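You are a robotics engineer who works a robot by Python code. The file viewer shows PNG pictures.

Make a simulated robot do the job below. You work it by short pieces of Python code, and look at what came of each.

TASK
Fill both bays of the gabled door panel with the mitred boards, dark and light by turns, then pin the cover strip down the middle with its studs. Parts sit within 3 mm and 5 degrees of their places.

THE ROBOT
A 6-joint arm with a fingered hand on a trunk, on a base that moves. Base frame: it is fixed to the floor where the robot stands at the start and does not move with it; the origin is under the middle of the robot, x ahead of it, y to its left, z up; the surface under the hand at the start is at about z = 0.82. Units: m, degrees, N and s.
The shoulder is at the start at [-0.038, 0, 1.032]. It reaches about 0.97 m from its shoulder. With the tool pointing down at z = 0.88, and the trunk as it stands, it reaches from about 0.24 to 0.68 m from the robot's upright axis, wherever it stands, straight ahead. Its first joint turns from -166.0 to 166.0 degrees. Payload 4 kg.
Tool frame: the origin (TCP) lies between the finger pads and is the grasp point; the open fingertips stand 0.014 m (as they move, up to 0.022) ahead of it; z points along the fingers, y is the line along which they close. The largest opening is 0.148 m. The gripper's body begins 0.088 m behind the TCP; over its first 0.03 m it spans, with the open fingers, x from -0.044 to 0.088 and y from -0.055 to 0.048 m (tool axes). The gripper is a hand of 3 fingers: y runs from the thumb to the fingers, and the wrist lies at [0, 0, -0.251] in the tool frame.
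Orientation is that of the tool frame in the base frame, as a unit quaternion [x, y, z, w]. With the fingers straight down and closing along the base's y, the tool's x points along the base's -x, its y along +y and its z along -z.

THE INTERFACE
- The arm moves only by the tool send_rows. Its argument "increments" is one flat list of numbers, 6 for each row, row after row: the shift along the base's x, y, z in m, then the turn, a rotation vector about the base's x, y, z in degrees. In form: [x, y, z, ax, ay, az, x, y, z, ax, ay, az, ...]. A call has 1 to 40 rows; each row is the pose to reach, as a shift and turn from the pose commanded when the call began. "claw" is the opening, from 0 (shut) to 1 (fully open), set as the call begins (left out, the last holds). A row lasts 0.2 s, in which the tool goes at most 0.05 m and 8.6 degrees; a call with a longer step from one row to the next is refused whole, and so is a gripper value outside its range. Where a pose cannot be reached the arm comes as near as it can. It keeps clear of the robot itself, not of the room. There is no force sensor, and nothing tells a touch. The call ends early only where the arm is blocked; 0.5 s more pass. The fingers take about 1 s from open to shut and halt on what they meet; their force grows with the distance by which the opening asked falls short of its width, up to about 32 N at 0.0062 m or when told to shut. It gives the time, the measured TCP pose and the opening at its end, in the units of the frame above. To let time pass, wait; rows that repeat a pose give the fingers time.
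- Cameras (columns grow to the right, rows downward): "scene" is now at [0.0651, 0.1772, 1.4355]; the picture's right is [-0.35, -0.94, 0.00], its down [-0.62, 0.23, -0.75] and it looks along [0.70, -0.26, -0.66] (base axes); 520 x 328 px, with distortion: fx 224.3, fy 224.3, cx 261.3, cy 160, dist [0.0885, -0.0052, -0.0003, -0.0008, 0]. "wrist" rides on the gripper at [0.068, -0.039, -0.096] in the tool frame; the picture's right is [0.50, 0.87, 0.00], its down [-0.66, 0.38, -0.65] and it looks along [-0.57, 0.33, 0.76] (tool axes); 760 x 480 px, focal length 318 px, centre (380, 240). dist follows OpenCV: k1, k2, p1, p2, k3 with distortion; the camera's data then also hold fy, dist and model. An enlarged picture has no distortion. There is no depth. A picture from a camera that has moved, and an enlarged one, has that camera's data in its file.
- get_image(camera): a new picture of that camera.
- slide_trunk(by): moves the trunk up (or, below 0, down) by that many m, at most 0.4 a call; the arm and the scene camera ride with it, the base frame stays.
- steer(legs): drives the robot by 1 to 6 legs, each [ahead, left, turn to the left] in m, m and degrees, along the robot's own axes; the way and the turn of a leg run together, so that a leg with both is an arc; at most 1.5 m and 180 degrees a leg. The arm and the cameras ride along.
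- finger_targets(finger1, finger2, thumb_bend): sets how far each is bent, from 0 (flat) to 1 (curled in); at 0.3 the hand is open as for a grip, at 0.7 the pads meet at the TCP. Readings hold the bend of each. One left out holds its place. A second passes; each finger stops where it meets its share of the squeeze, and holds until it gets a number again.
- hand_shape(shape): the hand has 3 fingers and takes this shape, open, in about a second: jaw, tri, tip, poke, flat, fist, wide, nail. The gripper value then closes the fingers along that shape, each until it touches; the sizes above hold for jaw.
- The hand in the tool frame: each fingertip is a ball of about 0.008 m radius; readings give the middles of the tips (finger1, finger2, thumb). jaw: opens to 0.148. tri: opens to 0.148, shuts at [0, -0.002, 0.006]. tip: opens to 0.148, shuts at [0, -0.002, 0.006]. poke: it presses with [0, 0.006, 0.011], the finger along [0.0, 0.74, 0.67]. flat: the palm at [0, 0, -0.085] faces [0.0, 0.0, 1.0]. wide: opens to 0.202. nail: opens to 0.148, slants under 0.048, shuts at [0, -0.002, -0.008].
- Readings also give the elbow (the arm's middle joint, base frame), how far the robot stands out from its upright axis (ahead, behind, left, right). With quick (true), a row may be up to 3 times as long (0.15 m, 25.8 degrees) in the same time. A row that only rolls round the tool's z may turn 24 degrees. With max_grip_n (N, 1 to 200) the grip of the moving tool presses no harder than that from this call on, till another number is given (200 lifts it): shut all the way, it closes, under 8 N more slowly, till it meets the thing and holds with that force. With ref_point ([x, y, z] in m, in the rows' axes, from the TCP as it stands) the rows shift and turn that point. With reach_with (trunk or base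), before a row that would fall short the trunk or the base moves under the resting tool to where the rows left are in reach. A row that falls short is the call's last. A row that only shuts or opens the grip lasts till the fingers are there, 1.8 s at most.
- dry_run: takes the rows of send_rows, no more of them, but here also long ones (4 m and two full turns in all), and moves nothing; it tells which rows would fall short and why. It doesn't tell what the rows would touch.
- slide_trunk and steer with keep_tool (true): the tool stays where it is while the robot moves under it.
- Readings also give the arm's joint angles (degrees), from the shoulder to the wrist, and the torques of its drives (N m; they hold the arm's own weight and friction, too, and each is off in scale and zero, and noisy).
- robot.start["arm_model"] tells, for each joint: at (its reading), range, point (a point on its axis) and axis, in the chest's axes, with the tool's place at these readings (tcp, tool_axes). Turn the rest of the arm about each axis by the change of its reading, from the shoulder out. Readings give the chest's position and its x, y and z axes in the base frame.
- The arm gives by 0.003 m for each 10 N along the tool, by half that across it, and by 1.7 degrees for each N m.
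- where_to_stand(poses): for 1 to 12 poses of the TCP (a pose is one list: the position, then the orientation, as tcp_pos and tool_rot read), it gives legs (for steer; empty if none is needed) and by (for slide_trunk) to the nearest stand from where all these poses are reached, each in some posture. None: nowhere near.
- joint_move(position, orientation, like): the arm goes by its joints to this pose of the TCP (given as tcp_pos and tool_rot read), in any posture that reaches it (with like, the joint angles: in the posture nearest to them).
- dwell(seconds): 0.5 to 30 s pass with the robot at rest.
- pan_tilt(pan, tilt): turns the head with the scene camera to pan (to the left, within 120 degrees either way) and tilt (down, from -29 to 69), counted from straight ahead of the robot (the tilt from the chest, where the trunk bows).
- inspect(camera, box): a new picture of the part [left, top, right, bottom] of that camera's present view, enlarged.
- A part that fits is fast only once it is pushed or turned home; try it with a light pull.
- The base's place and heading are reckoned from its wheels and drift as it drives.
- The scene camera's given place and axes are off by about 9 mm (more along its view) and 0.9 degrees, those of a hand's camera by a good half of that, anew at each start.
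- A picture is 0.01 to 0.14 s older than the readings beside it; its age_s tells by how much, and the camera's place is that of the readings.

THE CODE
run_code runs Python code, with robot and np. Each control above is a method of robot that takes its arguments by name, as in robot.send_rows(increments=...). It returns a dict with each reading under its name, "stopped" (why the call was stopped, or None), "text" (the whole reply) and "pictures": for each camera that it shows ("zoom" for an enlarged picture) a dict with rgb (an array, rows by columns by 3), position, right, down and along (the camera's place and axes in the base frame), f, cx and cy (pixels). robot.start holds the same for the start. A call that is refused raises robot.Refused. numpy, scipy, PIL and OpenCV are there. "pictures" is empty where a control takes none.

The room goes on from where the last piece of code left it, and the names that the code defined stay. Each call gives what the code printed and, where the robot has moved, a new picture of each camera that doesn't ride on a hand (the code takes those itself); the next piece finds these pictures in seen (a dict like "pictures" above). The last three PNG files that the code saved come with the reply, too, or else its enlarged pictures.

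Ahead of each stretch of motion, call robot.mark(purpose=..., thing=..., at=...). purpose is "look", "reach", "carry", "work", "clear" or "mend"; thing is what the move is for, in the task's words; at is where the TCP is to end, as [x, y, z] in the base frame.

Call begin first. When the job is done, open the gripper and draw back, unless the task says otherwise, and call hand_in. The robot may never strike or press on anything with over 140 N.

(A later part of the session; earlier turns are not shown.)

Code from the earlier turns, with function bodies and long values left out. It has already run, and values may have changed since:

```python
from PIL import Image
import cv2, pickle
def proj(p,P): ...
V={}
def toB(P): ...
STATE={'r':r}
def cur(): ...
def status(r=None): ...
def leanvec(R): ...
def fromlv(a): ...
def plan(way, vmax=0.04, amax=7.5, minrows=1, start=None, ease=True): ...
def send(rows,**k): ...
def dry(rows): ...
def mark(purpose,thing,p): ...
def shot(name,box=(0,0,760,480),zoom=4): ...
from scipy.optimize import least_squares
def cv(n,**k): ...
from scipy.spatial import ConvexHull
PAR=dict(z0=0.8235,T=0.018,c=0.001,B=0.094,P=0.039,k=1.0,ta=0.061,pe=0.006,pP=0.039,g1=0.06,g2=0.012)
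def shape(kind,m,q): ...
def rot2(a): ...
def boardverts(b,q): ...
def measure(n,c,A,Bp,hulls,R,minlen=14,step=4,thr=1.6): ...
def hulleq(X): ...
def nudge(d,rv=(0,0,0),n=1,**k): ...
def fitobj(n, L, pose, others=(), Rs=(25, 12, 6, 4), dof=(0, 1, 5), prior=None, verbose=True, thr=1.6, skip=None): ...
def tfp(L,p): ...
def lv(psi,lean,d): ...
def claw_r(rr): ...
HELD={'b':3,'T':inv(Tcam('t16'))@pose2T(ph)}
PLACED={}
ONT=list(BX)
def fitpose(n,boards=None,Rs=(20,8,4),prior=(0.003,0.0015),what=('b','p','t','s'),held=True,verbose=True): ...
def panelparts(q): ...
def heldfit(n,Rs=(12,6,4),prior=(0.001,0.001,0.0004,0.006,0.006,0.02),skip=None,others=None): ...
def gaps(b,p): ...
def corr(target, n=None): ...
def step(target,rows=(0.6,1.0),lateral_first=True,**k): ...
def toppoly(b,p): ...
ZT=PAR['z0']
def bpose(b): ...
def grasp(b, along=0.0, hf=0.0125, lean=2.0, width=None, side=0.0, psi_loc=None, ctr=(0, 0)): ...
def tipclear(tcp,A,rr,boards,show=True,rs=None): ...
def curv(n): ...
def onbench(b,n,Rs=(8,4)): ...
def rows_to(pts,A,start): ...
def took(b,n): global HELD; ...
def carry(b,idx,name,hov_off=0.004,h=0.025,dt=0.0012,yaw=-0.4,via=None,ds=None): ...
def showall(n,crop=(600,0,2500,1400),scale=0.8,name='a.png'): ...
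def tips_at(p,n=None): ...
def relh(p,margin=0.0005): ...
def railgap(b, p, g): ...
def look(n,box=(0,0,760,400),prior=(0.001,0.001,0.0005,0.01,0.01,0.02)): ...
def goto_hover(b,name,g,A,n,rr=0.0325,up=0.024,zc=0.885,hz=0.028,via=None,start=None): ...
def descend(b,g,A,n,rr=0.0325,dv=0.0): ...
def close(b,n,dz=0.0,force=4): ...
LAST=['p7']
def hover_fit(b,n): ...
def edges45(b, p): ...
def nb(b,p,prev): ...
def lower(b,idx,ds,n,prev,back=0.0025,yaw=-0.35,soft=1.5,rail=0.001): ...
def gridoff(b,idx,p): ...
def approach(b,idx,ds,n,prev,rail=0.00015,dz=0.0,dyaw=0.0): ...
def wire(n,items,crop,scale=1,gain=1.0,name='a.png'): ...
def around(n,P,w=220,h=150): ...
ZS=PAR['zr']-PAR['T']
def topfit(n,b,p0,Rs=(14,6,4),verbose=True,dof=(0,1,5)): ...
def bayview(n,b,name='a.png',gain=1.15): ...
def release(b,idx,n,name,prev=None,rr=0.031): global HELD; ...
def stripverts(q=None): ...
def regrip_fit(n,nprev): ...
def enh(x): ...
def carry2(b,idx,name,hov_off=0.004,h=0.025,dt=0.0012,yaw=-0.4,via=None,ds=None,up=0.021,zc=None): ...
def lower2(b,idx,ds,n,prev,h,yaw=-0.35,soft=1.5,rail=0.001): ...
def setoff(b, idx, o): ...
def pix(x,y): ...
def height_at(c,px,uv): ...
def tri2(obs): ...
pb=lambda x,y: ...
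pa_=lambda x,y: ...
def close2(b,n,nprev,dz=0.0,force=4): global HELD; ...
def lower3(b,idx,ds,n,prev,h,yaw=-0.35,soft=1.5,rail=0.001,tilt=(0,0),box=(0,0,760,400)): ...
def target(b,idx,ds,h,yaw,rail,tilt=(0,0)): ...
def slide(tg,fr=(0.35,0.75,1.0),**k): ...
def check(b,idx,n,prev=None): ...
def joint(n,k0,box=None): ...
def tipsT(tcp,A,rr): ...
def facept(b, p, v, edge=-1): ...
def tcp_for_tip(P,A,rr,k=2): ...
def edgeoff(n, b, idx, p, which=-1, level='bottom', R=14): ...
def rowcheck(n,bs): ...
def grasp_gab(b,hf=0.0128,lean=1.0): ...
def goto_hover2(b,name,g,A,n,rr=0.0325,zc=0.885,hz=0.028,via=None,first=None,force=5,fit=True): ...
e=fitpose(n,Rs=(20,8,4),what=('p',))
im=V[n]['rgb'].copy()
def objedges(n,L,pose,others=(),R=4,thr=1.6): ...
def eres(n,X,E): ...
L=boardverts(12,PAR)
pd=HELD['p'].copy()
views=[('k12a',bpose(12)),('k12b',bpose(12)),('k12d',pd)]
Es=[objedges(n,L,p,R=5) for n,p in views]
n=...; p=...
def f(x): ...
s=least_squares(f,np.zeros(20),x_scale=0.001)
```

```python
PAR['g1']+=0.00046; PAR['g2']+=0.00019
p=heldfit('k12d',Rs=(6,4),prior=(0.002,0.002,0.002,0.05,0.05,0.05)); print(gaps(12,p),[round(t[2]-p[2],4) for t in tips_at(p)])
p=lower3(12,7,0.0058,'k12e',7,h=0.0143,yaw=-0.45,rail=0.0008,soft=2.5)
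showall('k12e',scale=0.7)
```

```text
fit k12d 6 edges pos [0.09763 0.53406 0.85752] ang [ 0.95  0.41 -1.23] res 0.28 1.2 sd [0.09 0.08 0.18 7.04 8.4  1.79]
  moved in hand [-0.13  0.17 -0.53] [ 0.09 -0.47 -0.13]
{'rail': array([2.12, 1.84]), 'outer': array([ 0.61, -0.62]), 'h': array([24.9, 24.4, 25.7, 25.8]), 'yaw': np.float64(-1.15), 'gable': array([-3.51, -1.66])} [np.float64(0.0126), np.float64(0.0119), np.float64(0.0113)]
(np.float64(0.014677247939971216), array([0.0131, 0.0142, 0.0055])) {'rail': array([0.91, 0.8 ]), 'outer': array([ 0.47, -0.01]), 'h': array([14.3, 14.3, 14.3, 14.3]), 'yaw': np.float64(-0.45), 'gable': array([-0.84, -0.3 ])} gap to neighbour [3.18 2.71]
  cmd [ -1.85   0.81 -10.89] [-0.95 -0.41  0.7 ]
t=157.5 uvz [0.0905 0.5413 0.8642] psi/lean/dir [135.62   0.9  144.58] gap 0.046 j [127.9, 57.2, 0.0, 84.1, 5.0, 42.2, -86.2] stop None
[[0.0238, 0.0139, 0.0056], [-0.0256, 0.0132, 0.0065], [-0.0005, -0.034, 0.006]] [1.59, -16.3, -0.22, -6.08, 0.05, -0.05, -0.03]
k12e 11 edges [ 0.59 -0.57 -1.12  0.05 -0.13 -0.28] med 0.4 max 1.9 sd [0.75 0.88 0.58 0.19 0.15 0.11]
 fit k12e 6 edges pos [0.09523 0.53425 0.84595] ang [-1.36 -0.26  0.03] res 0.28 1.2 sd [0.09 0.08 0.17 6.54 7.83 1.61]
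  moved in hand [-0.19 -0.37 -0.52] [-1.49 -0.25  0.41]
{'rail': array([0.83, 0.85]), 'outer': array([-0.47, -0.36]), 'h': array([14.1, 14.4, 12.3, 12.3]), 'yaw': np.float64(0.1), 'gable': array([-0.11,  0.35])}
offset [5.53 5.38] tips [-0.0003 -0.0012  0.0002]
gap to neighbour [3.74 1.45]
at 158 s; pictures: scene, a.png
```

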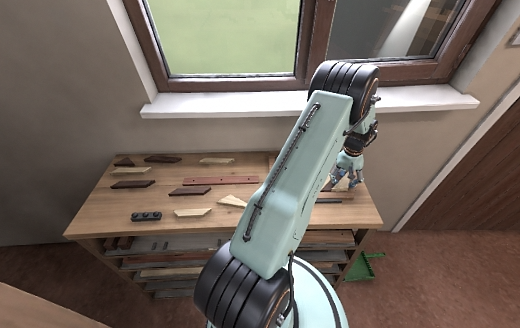

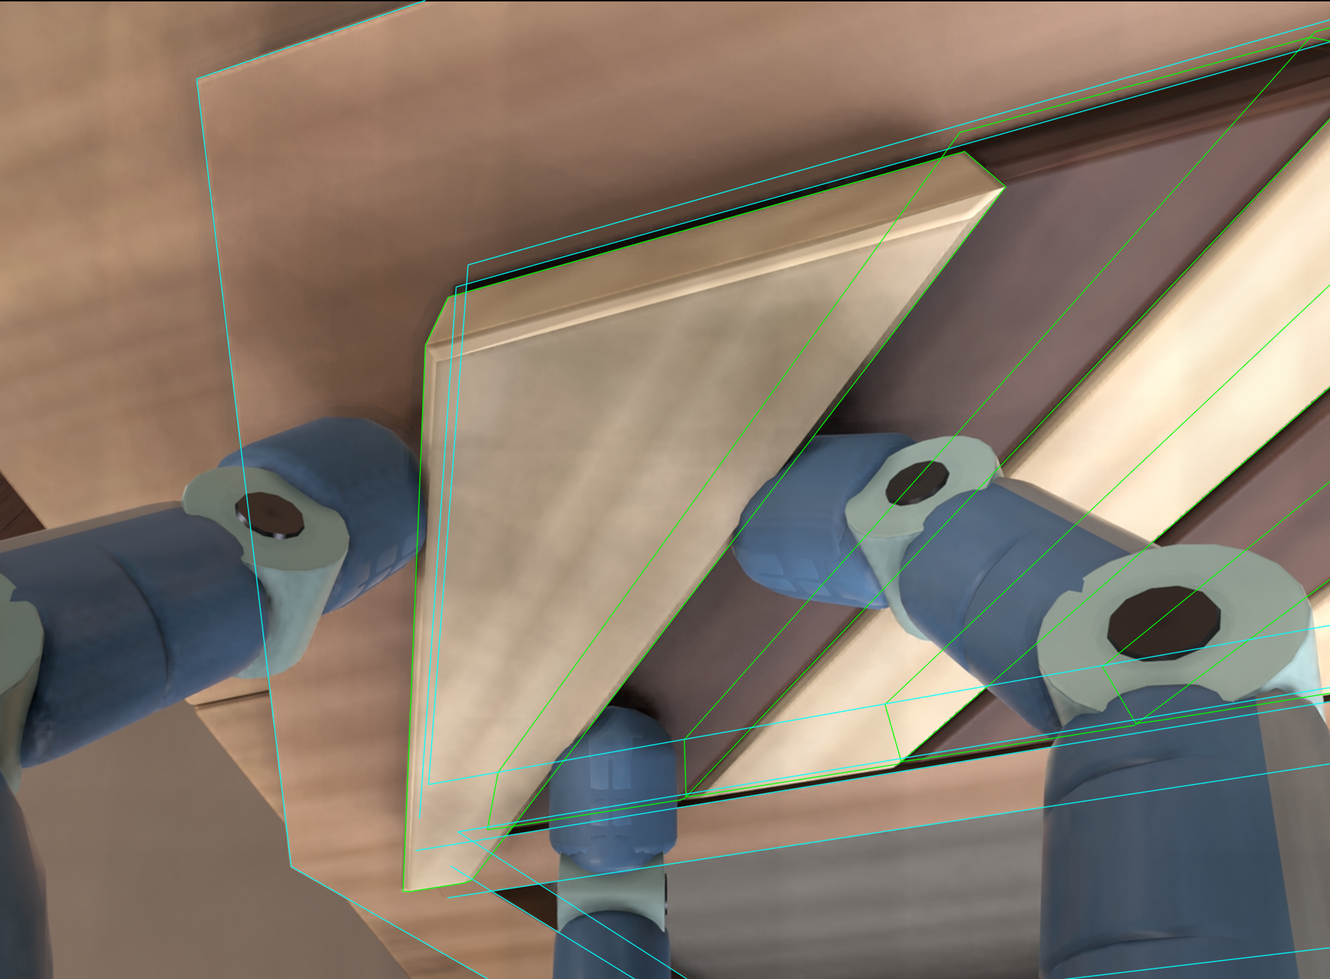

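```python
tg=target(12,7,0.0034,0.0137,-0.45,0.0001,tilt=(-0.9,-0.1)); print(gaps(12,tg),nb(12,tg,7))
step(tg,rows=(1.0,)); p=check(12,7,'k12f',7)
showall('k12f',scale=0.7)
```

```text
{'rail': array([0.21, 0.1 ]), 'outer': array([1.18, 0.7 ]), 'h': array([14.2, 14.3, 12.9, 12.9]), 'yaw': np.float64(-0.45), 'gable': array([0.98, 1.52])} [0.78 0.31]
  cmd [-0.84  1.    0.26] [ 0.46  0.15 -0.55]
t=158.0 uvz [0.0917 0.542  0.8633] psi/lean/dir [135.05   0.83 168.16] gap 0.0459 j [128.0, 57.1, 0.0, 84.3, 5.5, 41.7, -86.1] stop None
k12f 11 edges [ 0.01 -1.46 -2.53  0.15 -0.7   0.17] med 0.45 max 1.7 sd [0.75 0.9  0.57 0.19 0.15 0.11]
 fit k12f 6 edges pos [0.09535 0.53534 0.84589] ang [-0.92 -0.6  -0.59] res 0.28 1.2 sd [0.09 0.08 0.17 6.66 7.88 1.65]
  moved in hand [-0.02 -0.01 -0.08] [-0.08 -0.34 -0.12]
{'rail': array([0.27, 0.15]), 'outer': array([1.23, 0.69]), 'h': array([13.4, 14. , 13. , 12.9]), 'yaw': np.float64(-0.51), 'gable': array([-0.07,  0.6 ])}
offset [3.54 5.43] nominal 4.51 tips [-0.0014 -0.0009  0.    ]
gap to neighbour [1.75 1.5 ]
at 158 s; pictures: scene, a.png
```

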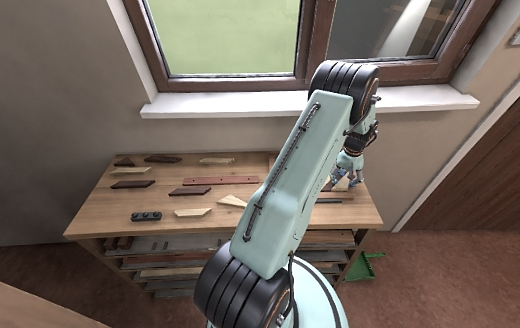

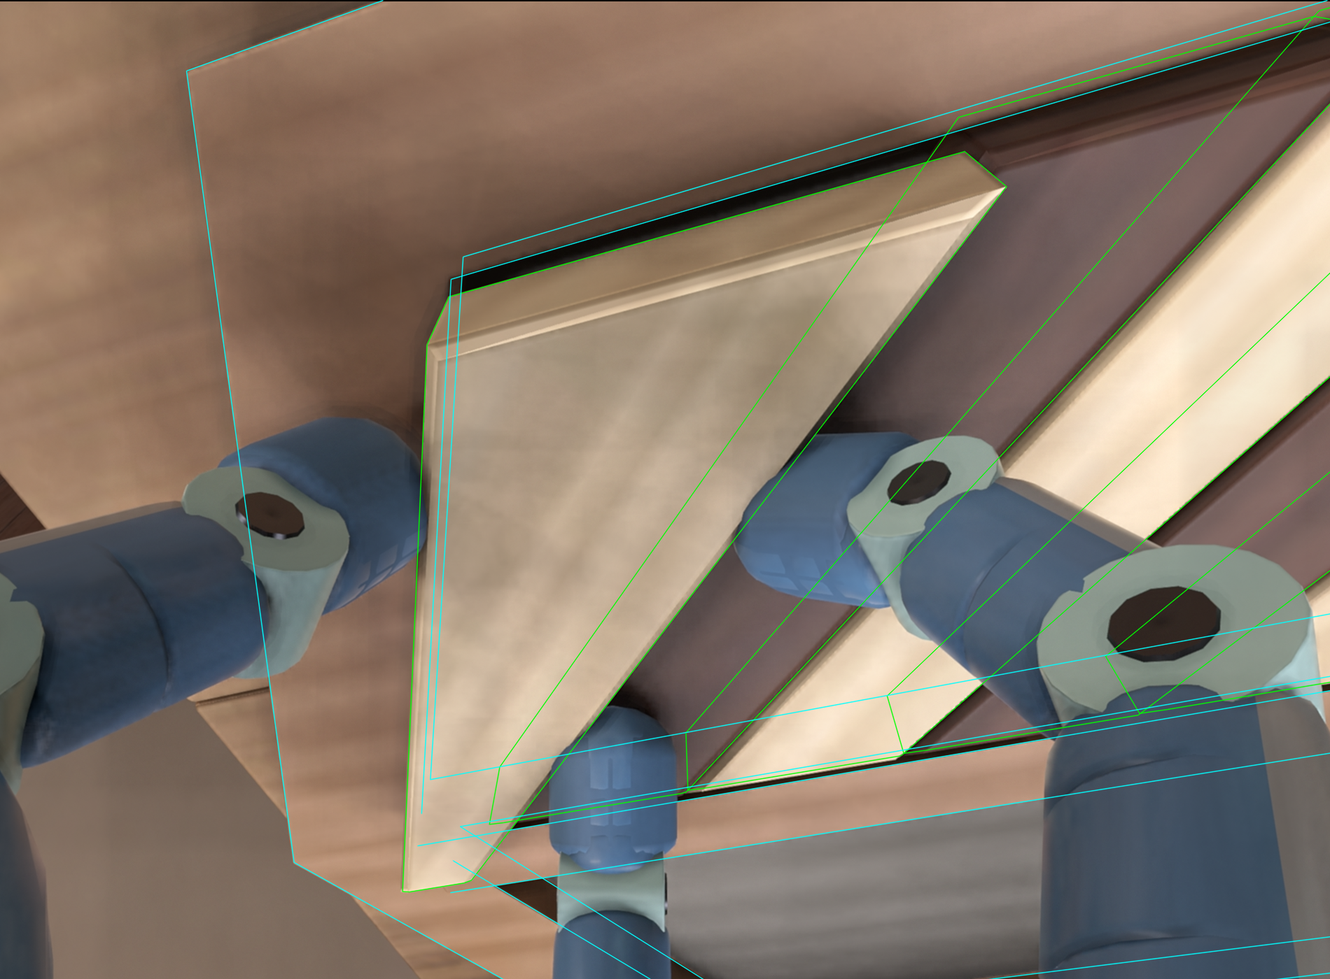

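```python
nudge([-0.0012,-0.0001,0.0002]); p=check(12,7,'k12g',7)
showall('k12g',scale=0.7)
```

```text
t=158.6 uvz [0.0905 0.5419 0.8634] psi/lean/dir [135.05   0.83 168.16] gap 0.0459 j [127.9, 57.0, 0.0, 84.6, 5.5, 41.6, -86.0] stop None
k12g 11 edges [ 1.63 -1.26 -1.33  0.75  0.77 -0.33] med 0.43 max 2.0 sd [0.74 0.91 0.56 0.19 0.15 0.11]
 fit k12g 6 edges pos [0.09428 0.53536 0.84587] ang [-0.97 -0.69 -0.63] res 0.28 1.2 sd [0.09 0.08 0.17 6.69 7.88 1.65]
  moved in hand [ 0.07 -0.02  0.  ] [-0.09 -0.1  -0.04]
{'rail': array([0.29, 0.16]), 'outer': array([1.29, 0.71]), 'h': array([13.3, 14.1, 13. , 12.9]), 'yaw': np.float64(-0.55), 'gable': array([0.85, 1.59])}
offset [2.38 4.4 ] nominal 4.51 tips [-0.0014 -0.0009 -0.    ]
gap to neighbour [0.6  0.47]
at 159 s; pictures: scene, a.png
```

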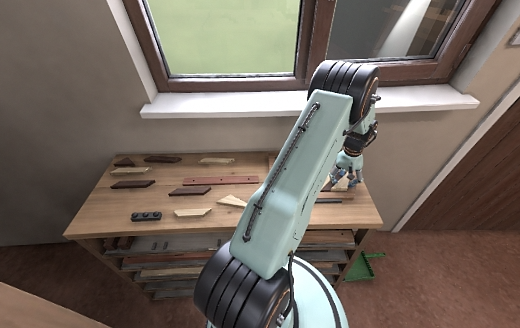

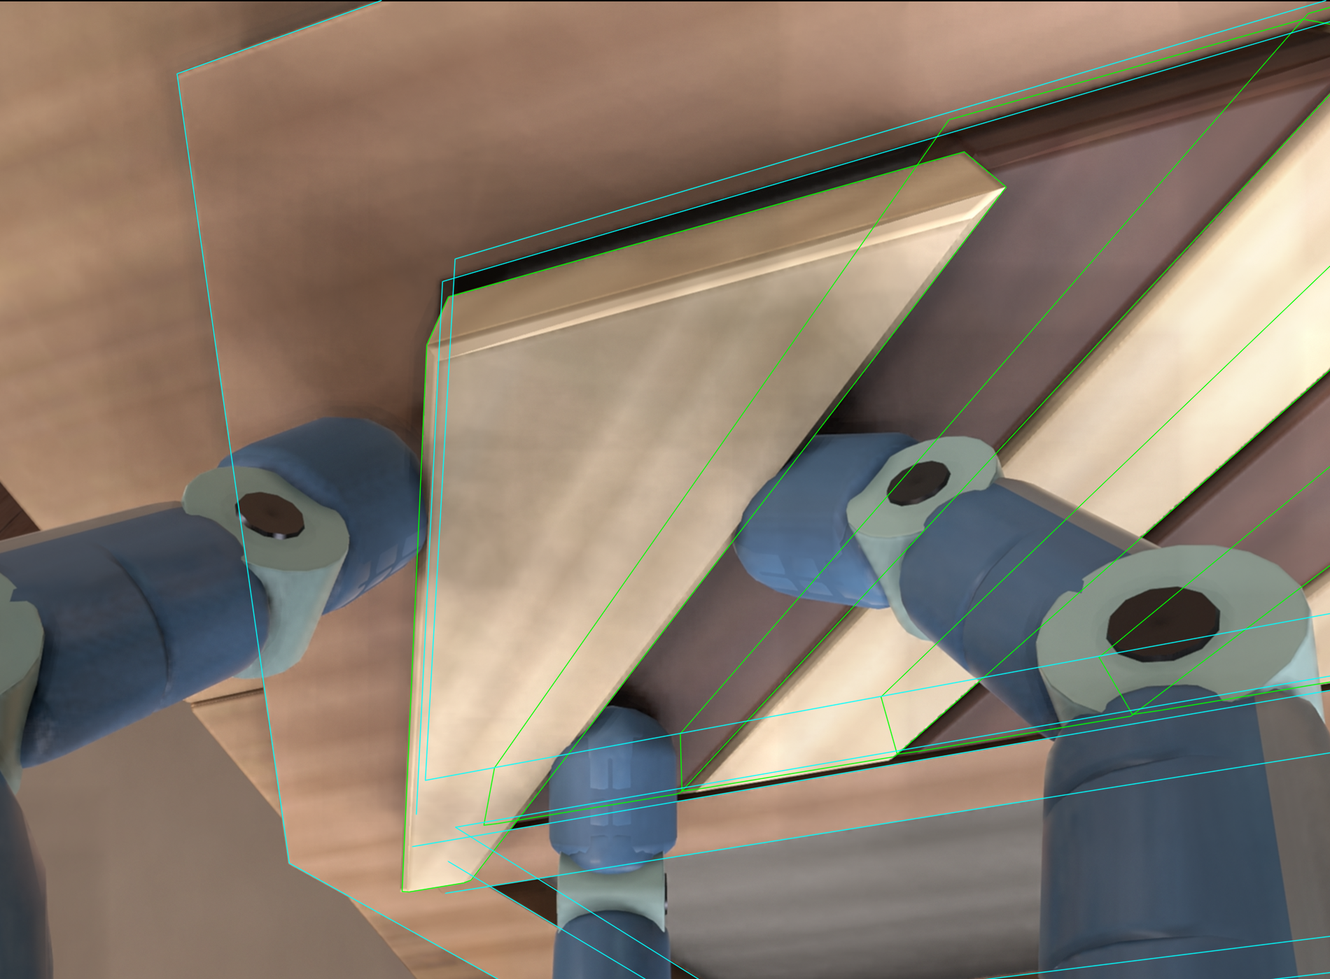

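```python
print({k:v for k,v in STATE['r'].items() if k not in('pictures','text')})
```

```text
{'stopped': None, 'clock': 158.6, 'tcp_pos': [0.2525, -0.488, 0.8634], 'tool_rot': [0.755, 0.655, -0.007, -0.002], 'finger_gap': 0.0459, 'shape': 'jaw', 'bend': [0.59, 0.59, 0.56], 'fingertips': [[0.0239, 0.0149, 0.0066], [-0.0256, 0.0132, 0.0065], [-0.0005, -0.034, 0.006]], 'joint angles': [127.9, 57.0, 0.0, 84.6, 5.5, 41.6, -86.0], 'joint torques': [0.85, -16.47, -0.28, -6.25, 0.03, -0.07, 0.06], 'elbow': [0.2725, -0.226, 1.3462], "joints allow a turn about the tool's z of": [250.0, -80.0], 'trunk travel left (down, up)': [-0.302, 0.015], 'robot x, y, heading': [0.2714, 0.107, 38.1], 'stands out': [0.26, 0.436, 0.321, 0.524], 'chest position': [0.2357, 0.0789, 1.1576], 'chest axes': [[0.7845, 0.6126, -0.0962], [-0.6155, 0.7881, 0.0], [0.0758, 0.0592, 0.9954]], 'head pan, tilt': [-92.1, 45.0]}
at 159 s; pictures: none, as the robot has not moved
```

```python
def release2(b,idx,n,name,db=0.04):
    global HELD
    p0=HELD['p'].copy(); p0[2]=ZS; p0[3:5]=0; bd=STATE['r']['bend']
    mark('clear',name,cur()[0]); r=robot.finger_targets(finger1=bd[0]-db,finger2=bd[1]-db); STATE['r']=r; status(); print(r['bend'],r['fingertips'])
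    HELD=None; PLACED[b]=p0; shot(n,box=(0,0,760,400)); fitpose(n,Rs=(16,6,4),what=('p',)); LAST[0]=n
    p=topfit(n,b,p0)
    if p is not None: PLACED[b]=p; print(gaps(b,p),'offset',gridoff(b,idx,p).round(2))
    bayview(n,b); return p
release2(12,7,'k12h','light gable board')
showall('k12h',scale=0.6,name='b.png')
```

```text
t=159.8 uvz [0.0904 0.5419 0.8635] psi/lean/dir [135.05   0.83 168.16] gap 0.0421 j [127.9, 57.0, 0.0, 84.6, 5.5, 41.6, -86.0] stop None
[0.57, 0.57, 0.57] [[0.0274, 0.0166, 0.0065], [-0.0279, 0.0159, 0.0059], [-0.0005, -0.034, 0.006]]
k12h 13 edges [ 1.53 -1.73 -1.05  0.91  0.78 -0.29] med 0.48 max 1.9 sd [0.76 0.85 0.53 0.16 0.16 0.11]
too few edges
at 160 s; pictures: scene, a.png, b.png
```

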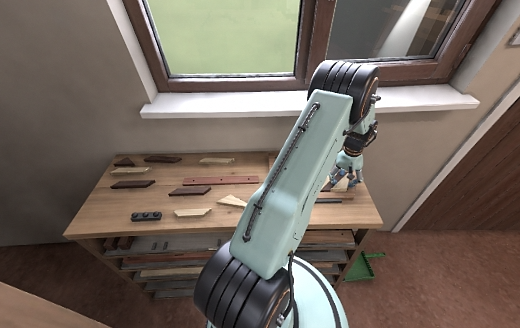

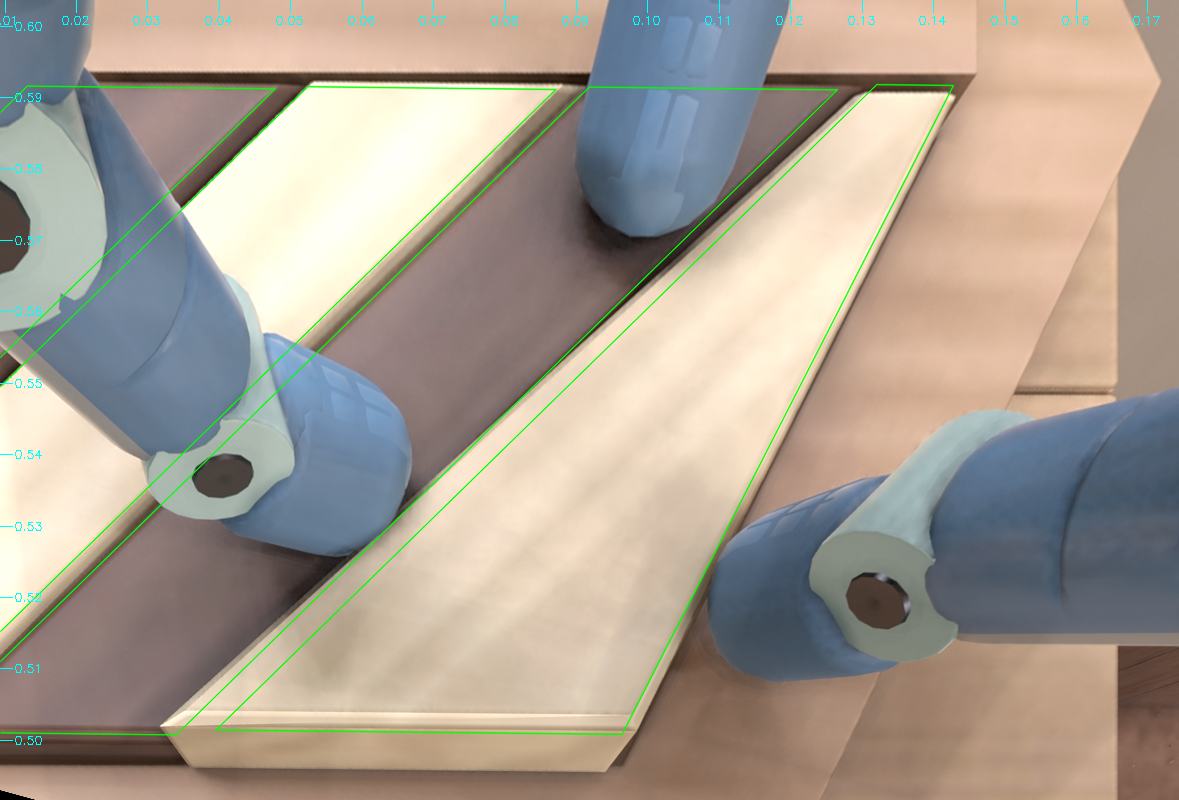

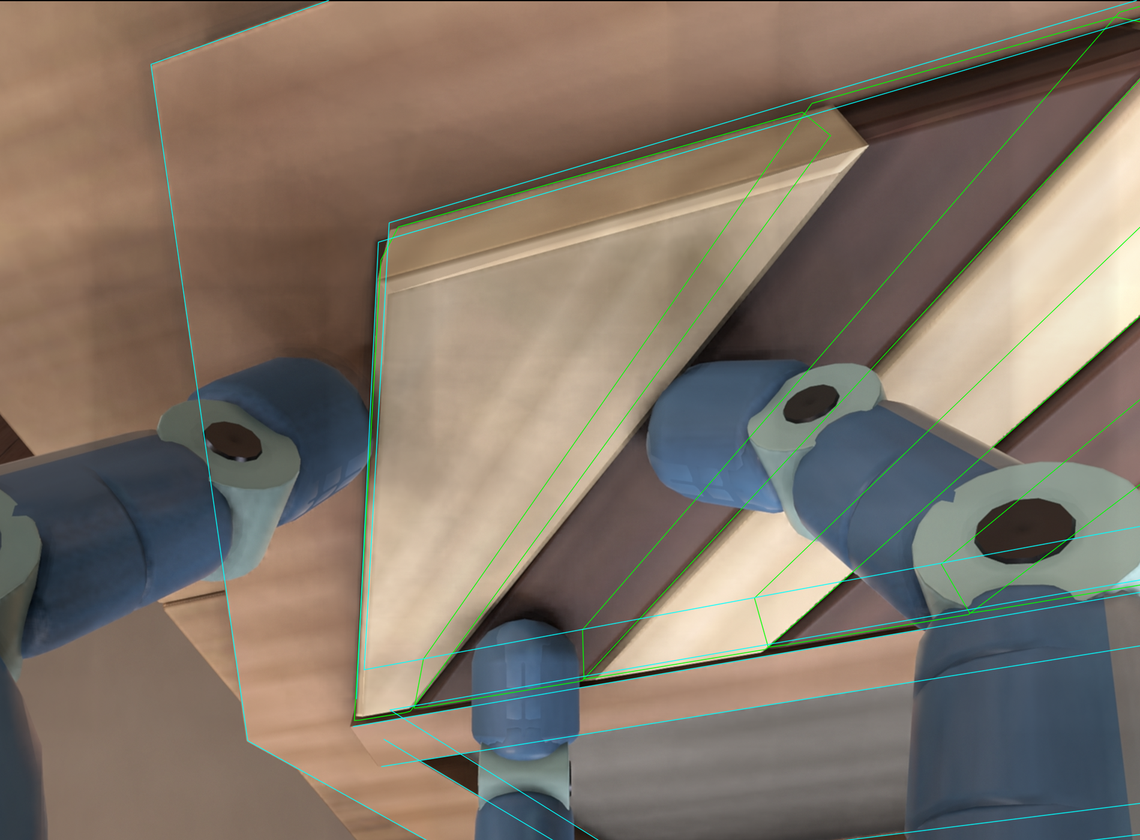

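```python
p0=PLACED[12].copy(); p0[2]=ZS+0.006; p0[3]=np.radians(-5.5); p0[1]-=0.0008
oth=list(panelparts(PAR)[0].values())+[tfp(boardverts(k,PAR),q) for k,q in PLACED.items() if k!=12]
ph=fitobj('k12h',boardverts(12,PAR),p0,others=oth,Rs=(24,12,6,4),dof=range(6),prior=(0.003,0.003,0.003,0.08,0.08,0.05))
print(gaps(12,ph),gridoff(12,7,ph),nb(12,ph,7))
keep=PLACED[12].copy(); PLACED[12]=ph; showall('k12h',crop=(1100,100,2200,1300),scale=1.1); PLACED[12]=keep
s=curv('k12h'); Rm=s[1]; print(np.array([s[0]+Rm.apply(t) for t in STATE['r']['fingertips']]).round(4)); print(tfp(boardverts(12,PAR),ph).round(4))
```

```text
fit k12h 6 edges pos [0.0928  0.53268 0.83999] ang [-6.75 -0.68 -0.9 ] res 0.22 0.6 sd [0.08 0.08 0.16 6.55 7.16 1.55]
{'rail': array([3.57, 3.38]), 'outer': array([-0.91, -1.74]), 'h': array([11. , 11.8,  1.4,  1.2]), 'yaw': np.float64(-0.82), 'gable': array([0.43, 1.98])} [2.98321968 6.5802389 ] [1.2  2.65]
[[0.0586 0.5335 0.8568]
 [0.0981 0.5721 0.8578]
 [0.1141 0.5174 0.8581]]
[[0.0342 0.4978 0.8434]
 [0.0956 0.4969 0.8443]
 [0.144  0.5899 0.8338]
 [0.1303 0.5901 0.8336]
 [0.034  0.4996 0.8584]
 [0.0954 0.4987 0.8592]
 [0.1439 0.5916 0.8488]
 [0.1301 0.5918 0.8486]
 [0.0377 0.5012 0.8597]
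 [0.0945 0.5003 0.8605]
 [0.1414 0.5904 0.8504]
 [0.1307 0.5905 0.8503]]
at 160 s; pictures: a.png
```

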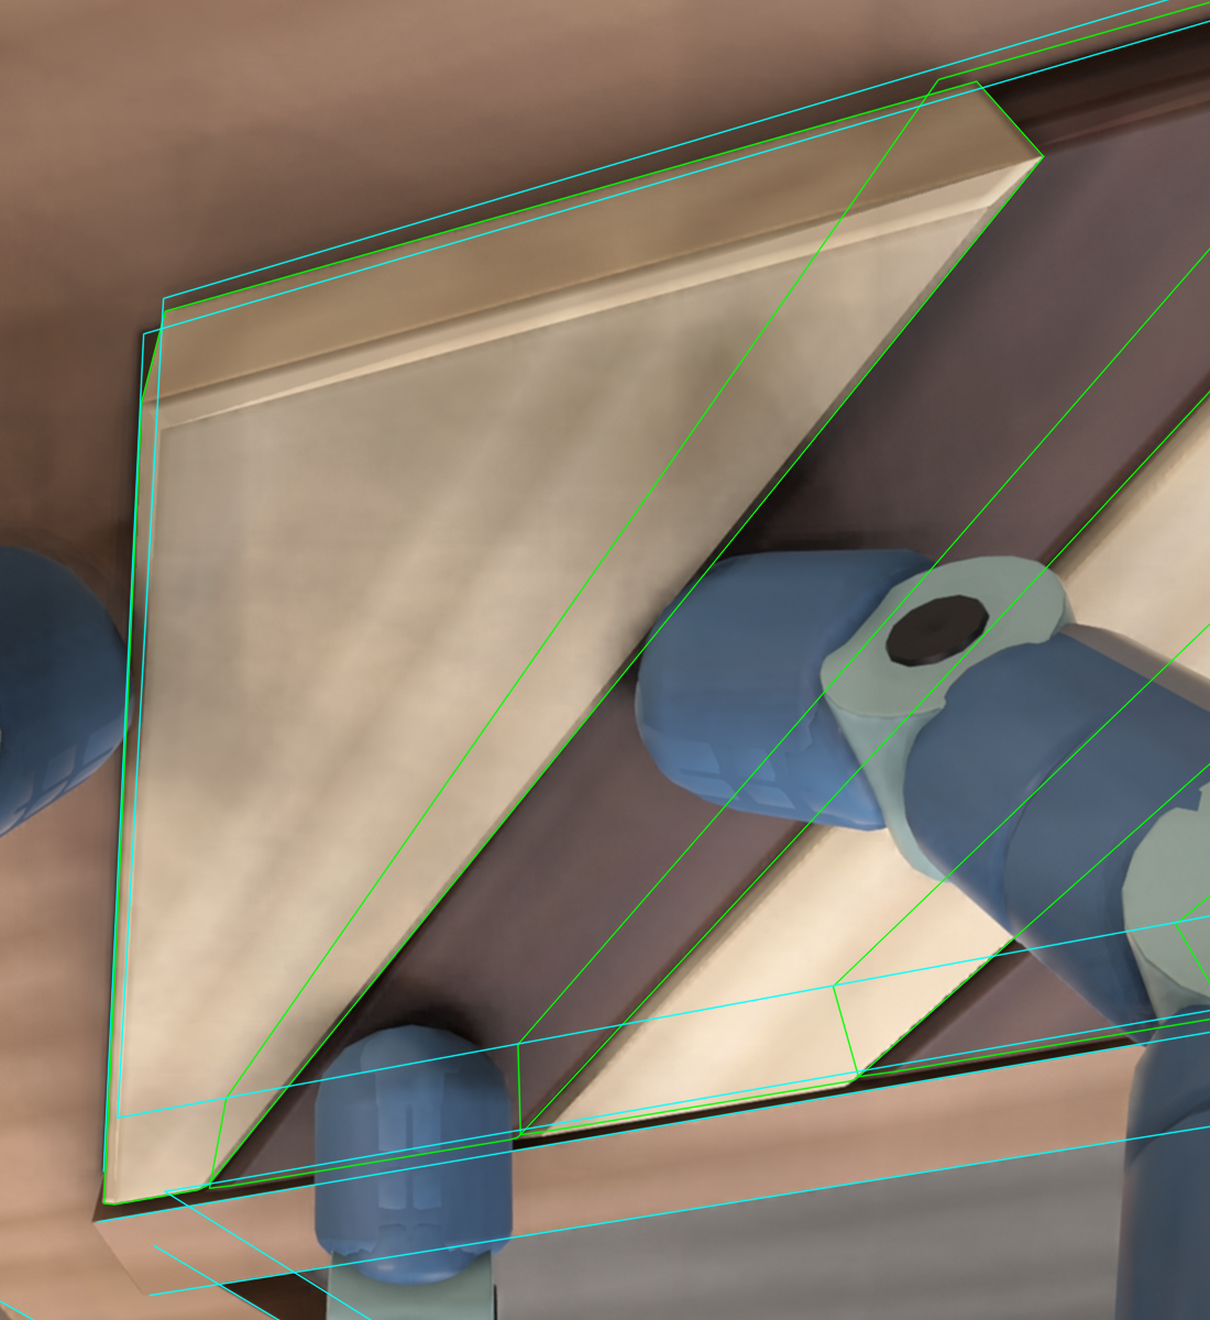

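```python
rr=0.036; A1=np.array(lv(130,0.5,315)); st=curv('k12h')
Pa=tcp_for_tip([0.048,0.4875,0.8605],A1,rr); Pb=tcp_for_tip([0.0495,0.4958,0.8600],A1,rr)
print(tipsT(Pa,A1,rr).round(4),tipsT(Pb,A1,rr).round(4))
a0=leanvec(st[1])
way=[(st[0]+[0,0,0.010],a0),(st[0]+[-0.012,-0.008,0.018],a0),(Pa+[0.004,-0.002,0.013],A1),(Pa+[0,0,0.003],A1)]
rows=plan(way,vmax=0.025,amax=5,start=st)
rows=np.r_[rows,rows_to([Pa,Pa+(Pb-Pa)*0.4,Pa+(Pb-Pa)*0.75,Pb],A1,st)]
dry(rows); mark('mend','light gable board',Pb)
r=send(rows,claw=claw_r(rr),max_grip_n=10); print(r['fingertips'],r['joint torques'])
def hangfit(n,b,p0,Rs=(24,12,6,4),prior=(0.003,0.003,0.003,0.08,0.08,0.05)):
    oth=list(panelparts(PAR)[0].values())+[tfp(boardverts(k,PAR),q) for k,q in PLACED.items() if k!=b]
    ph=fitobj(n,boardverts(b,PAR),p0,others=oth,Rs=Rs,dof=range(6),prior=prior); return ph
shot('k12i',box=(0,0,760,400)); fitpose('k12i',Rs=(20,8,4),what=('p',)); LAST[0]='k12i'
s=curv('k12i'); print(tipsT(s[0],leanvec(s[1]),rr).round(4))
showall('k12i',crop=(300,0,2500,1400),scale=0.7)
```

```text
[[-0.0106  0.5088  0.861 ]
 [ 0.0372  0.5489  0.8609]
 [ 0.048   0.4875  0.8605]] [[-0.0091  0.5171  0.8605]
 [ 0.0387  0.5572  0.8604]
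 [ 0.0495  0.4958  0.86  ]]
10 rows: every row is in reach
t=162.3 uvz [0.0268 0.5247 0.865 ] psi/lean/dir [130.09   0.72 343.19] gap 0.0566 j [124.1, 51.1, 0.0, 96.8, 9.0, 35.7, -80.5] stop None
[[0.0302, 0.0182, 0.0059], [-0.0306, 0.018, 0.0059], [-0.0006, -0.0358, 0.0057]] [1.43, -14.83, -0.32, -5.54, 0.06, -0.08, -0.04]
k12i 13 edges [ 0.45 -0.57 -0.43  1.35 -0.83  0.29] med 0.32 max 1.4 sd [0.64 0.86 0.41 0.3  0.13 0.13]
[[-0.0104  0.5178  0.8601]
 [ 0.0373  0.5579  0.8597]
 [ 0.0482  0.4965  0.8594]]
at 162 s; pictures: scene, a.png
```

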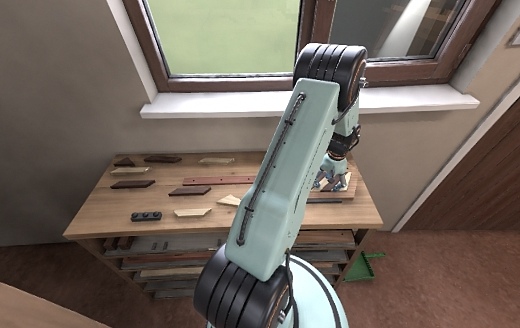

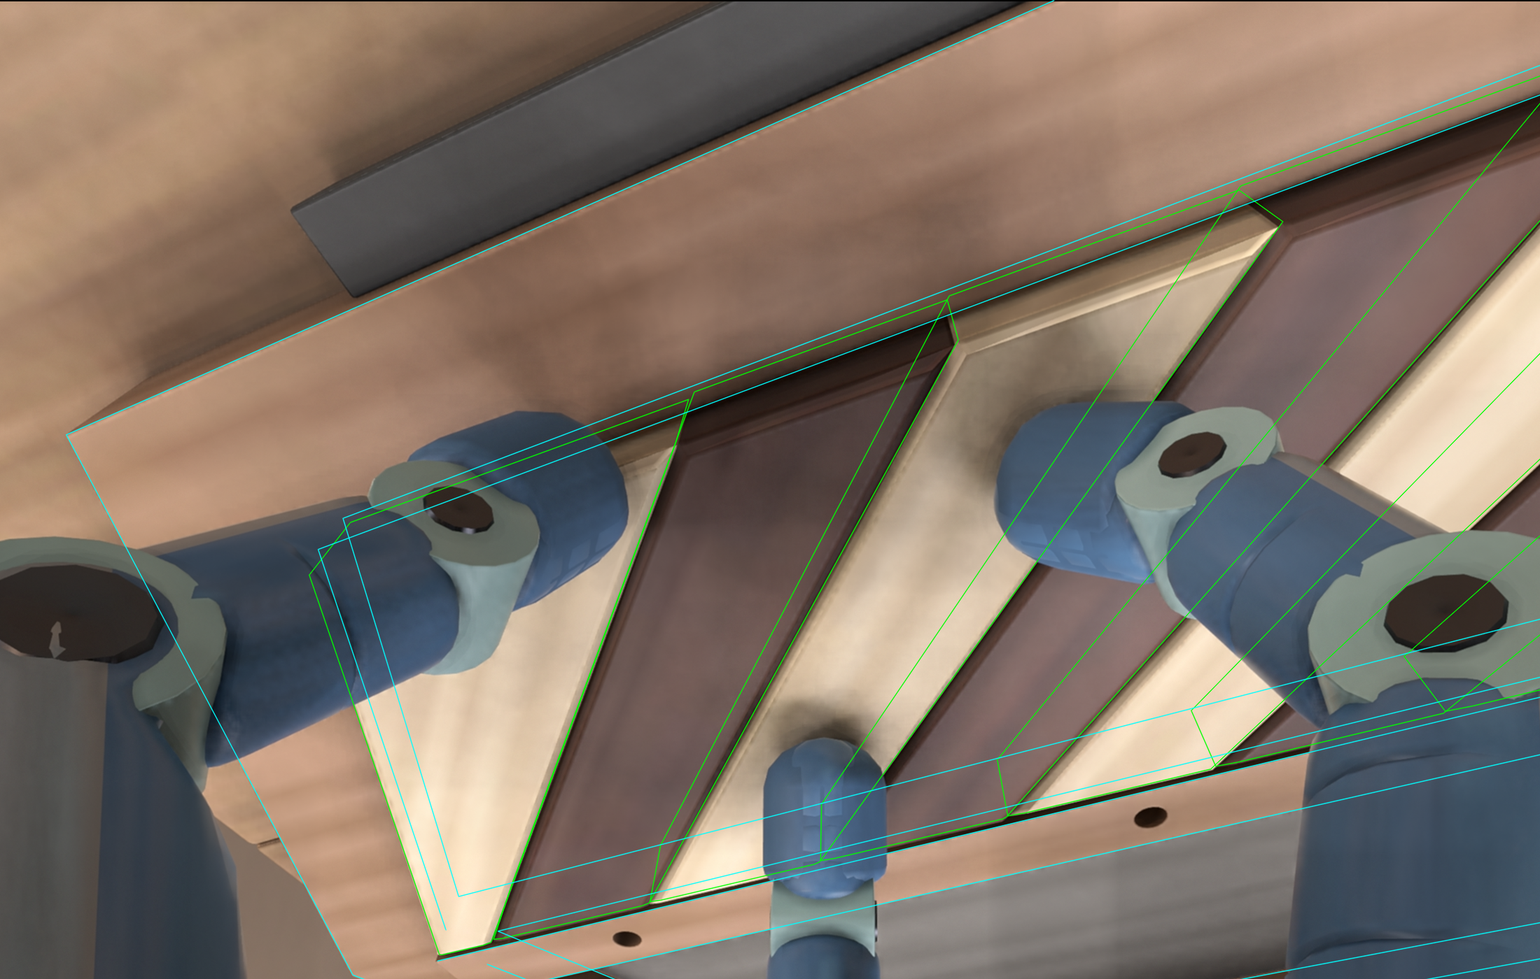

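```python
p=topfit('k12i',12,PLACED[12],Rs=(8,4)); 
if p is not None: PLACED[12]=p; print(gaps(12,p),gridoff(12,7,p))
def grasp16(hf=0.0125,lean=3.0,along=0.045):
    b=16; p=bpose(b); P=shape('gab',1,PAR); Bv,Cv=P[1],P[2]; d=(Cv-Bv)/np.linalg.norm(Cv-Bv); n=np.array([d[1],-d[0]]); X=Bv+d*along
    e=(P[3]-P[0])/np.linalg.norm(P[3]-P[0]); ne=np.array([-e[1],e[0]]); w=np.dot(P[0]-X,ne)/np.dot(-n,ne)
    rr=(w+0.0063+0.0066)/1.5; F=(X+n*0.0063)*[1,-1]; nn=n*[1,-1]
    Fw=p[:2]+rot2(p[5])@F; nw=rot2(p[5])@nn; psi=np.degrees(np.arctan2(nw[1],nw[0])); A=lv(psi,lean,psi+203); Rm=fromlv(A)
    return np.r_[Fw,ZT+hf]-Rm.apply([0,rr/2,0.0055]),np.array(A),rr
g,A,rr=grasp16(); print(g,A,rr); tipclear(g,A,0.0345,ONT)
goto_hover2(16,'light gable board',g,A,'k16a',rr=0.0345,zc=0.895,first=[[0.0,-0.003,0.004],[0.0,-0.004,0.018]])
g,A,rr=grasp16(); tipclear(g,A,0.0345,ONT)
showall('k16a',crop=(0,0,3040,1920),scale=0.5)
```

```text
fit k12i 2 edges pos [0.09393 0.5351  0.83348] ang [ 0.    0.   -0.89] res 0.51 1.3 sd [0.11 0.1  1.68]
{'rail': array([0.77, 0.58]), 'outer': array([1.31, 0.43]), 'h': array([1., 1., 1., 1.]), 'yaw': np.float64(-0.82), 'gable': array([0.71, 1.93])} [1.83815613 4.74473653]
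[-0.32313308  0.47010597  0.84086912] [57.5515113  -0.49248248 -2.95930076] 0.029010261646163455
[('f1', np.float64(12.7), [(16, np.float64(1.1)), ('strip', np.float64(55.7))]), ('f2', np.float64(11.5), [(16, np.float64(1.1)), ('fn', np.float64(84.0))]), ('th', np.float64(9.6), [(16, np.float64(3.4)), (15, np.float64(73.1))])]
14 rows: every row is in reach
t=165.6 uvz [-0.323   0.4688  0.8701] psi/lean/dir [ 57.63   2.77 259.84] gap 0.0525 j [81.8, 34.3, 0.0, 127.9, 17.7, 15.1, 24.9] stop None
k16a 17 edges [-0.62 -0.89 -0.77  0.15 -0.31 -0.43] med 0.5 max 2.4 sd [0.42 0.53 0.54 0.11 0.15 0.15]
 fit k16a 4 edges pos [-0.34103  0.46875  0.82358] ang [ 0.   0.  30.9] res 0.88 2.4 sd [0.13 0.08 2.09]
board moved [-0.1 -0.1] -0.23
[('f1', np.float64(12.7), [(16, np.float64(1.1)), ('strip', np.float64(55.8))]), ('f2', np.float64(11.5), [(16, np.float64(1.1)), ('fn', np.float64(84.1))]), ('th', np.float64(9.6), [(16, np.float64(3.4)), (15, np.float64(72.9))])]
at 166 s; pictures: scene, a.png
```

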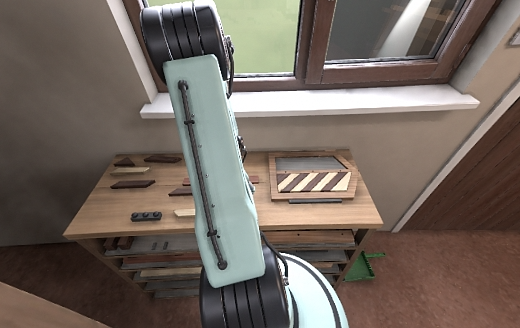

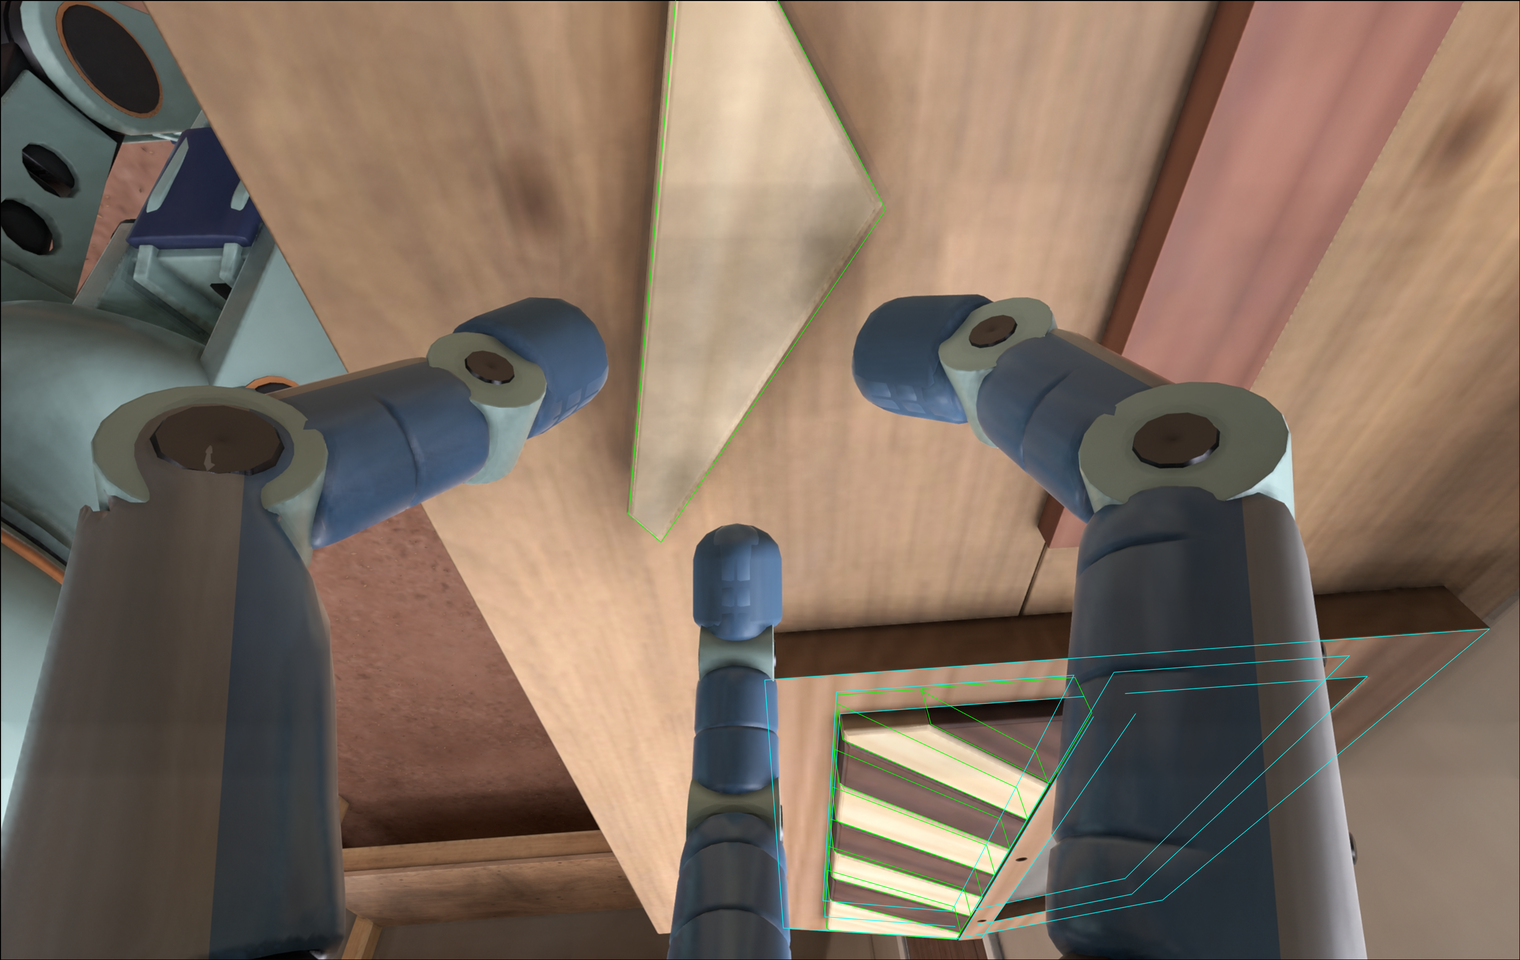

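```python
g,A,rr=grasp16(hf=0.013)
err=descend(16,g,A,'k16b',dv=0.0008,rr=0.0345)
if np.abs(err).max()<0.0016:
    p=close2(16,'k16c','k16b',dz=float(np.clip(err[2],-0.001,0.0)))
    showall('k16c',scale=0.7)
else: showall('k16b',scale=0.5)
```

```text
[('f1', np.float64(13.3), [(16, np.float64(1.9)), ('strip', np.float64(55.2))]), ('f2', np.float64(12.1), [(16, np.float64(1.9)), ('fn', np.float64(83.6))]), ('th', np.float64(10.2), [(16, np.float64(2.6)), (15, np.float64(73.4))])]
t=166.6 uvz [-0.3215  0.4733  0.8408] psi/lean/dir [ 57.17   3.28 259.94] gap 0.0526 j [81.7, 38.8, 0.0, 126.9, 23.2, 11.3, 19.8] stop None
[0.66, -11.47, -0.23, -2.64, 0.08, -0.18, 0.0]
k16b 10 edges [ 1.94 -1.3  -1.08 -0.62  0.05  0.26] med 0.43 max 1.8 sd [1.32 0.57 0.71 0.08 0.25 0.14]
err [1.  1.9 0.7] [-0.09  0.15 -0.26]
[('f1', np.float64(14.1), [(16, np.float64(4.1)), ('strip', np.float64(53.3))]), ('f2', np.float64(12.6), [(16, np.float64(4.0)), ('fn', np.float64(82.6))]), ('th', np.float64(10.8), [(16, np.float64(0.5)), (15, np.float64(74.4))])]
at 167 s; pictures: scene, a.png
```

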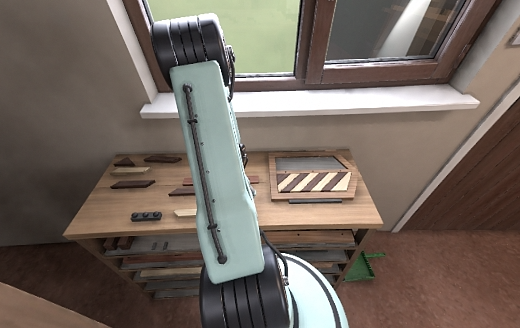

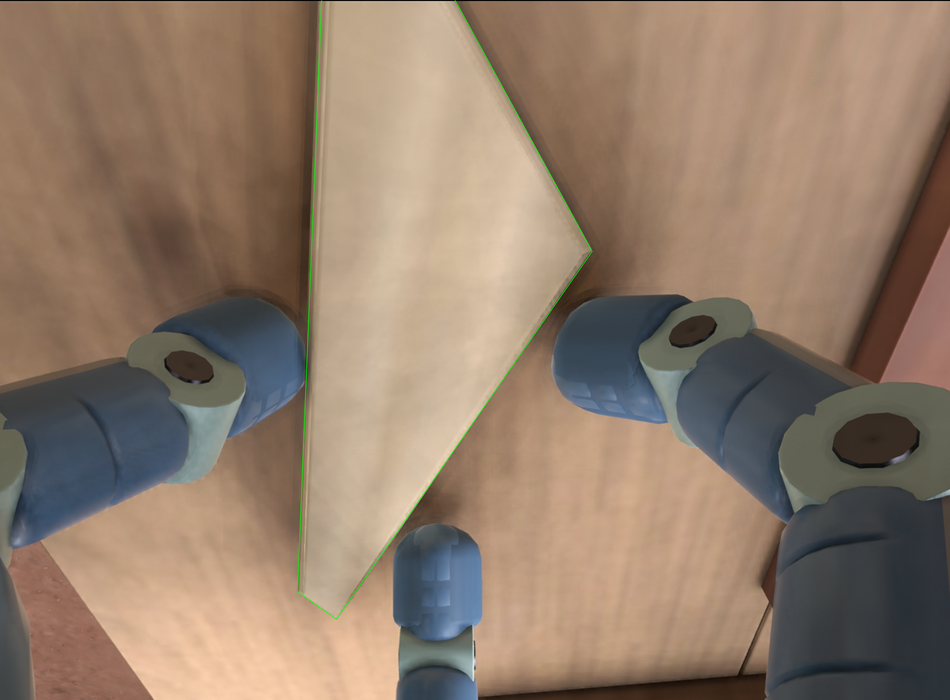

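```python
def close3(b,n,nprev,d=(0,0,0),force=4):
    global HELD
    r=send([np.r_[toB(d),0,0,0]]*2,claw=0.0,max_grip_n=force); print(r['fingertips'],r['joint torques'])
    r=send([[0]*6],claw=0.0); print(r['fingertips'],r['joint torques'])
    ONT.remove(b); HELD={'b':b,'T':None}; shot(n,box=(0,0,760,400)); LAST[0]=n
    return regrip_fit(n,nprev)
p=close3(16,'k16c','k16b',d=(-0.0009,-0.0018,-0.0014))
showall('k16c',scale=0.7)
```

```text
t=167.5 uvz [-0.3217  0.4709  0.8408] psi/lean/dir [ 57.17   3.28 259.94] gap 0.04 j [81.5, 38.8, 0.0, 127.3, 23.9, 10.9, 19.2] stop None
[[0.0231, 0.0154, 0.0076], [-0.0254, 0.0155, 0.006], [0.0002, -0.0292, 0.0076]] [1.08, -11.79, -0.29, -2.84, 0.04, 0.11, 0.01]
t=168.2 uvz [-0.3217  0.4708  0.8406] psi/lean/dir [ 57.17   3.28 259.94] gap 0.0389 j [81.5, 38.8, 0.0, 127.3, 24.0, 10.9, 19.2] stop None
[[0.0181, 0.0131, 0.0063], [-0.0231, 0.0137, 0.0046], [0.0, -0.0302, 0.0062]] [1.05, -11.77, -0.39, -2.73, 0.09, -0.2, -0.04]
k16c 6 edges [ 0.05 -0.39 -0.32  0.38  0.95  0.04] med 0.37 max 0.9 sd [1.3  1.2  0.88 0.75 0.4  0.71]
 fit k16c 4 edges pos [-0.34146  0.46886  0.8237 ] ang [ 0.43 -0.08 31.15] res 0.4 1.0 sd [ 0.1   0.18  0.22 13.82  7.91  1.29]
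tips above bottom [np.float64(0.0113), np.float64(0.0122), np.float64(0.0088)] piece in tool [ 0.0145 -0.0125  0.0162]
at 168 s; pictures: scene, a.png
```

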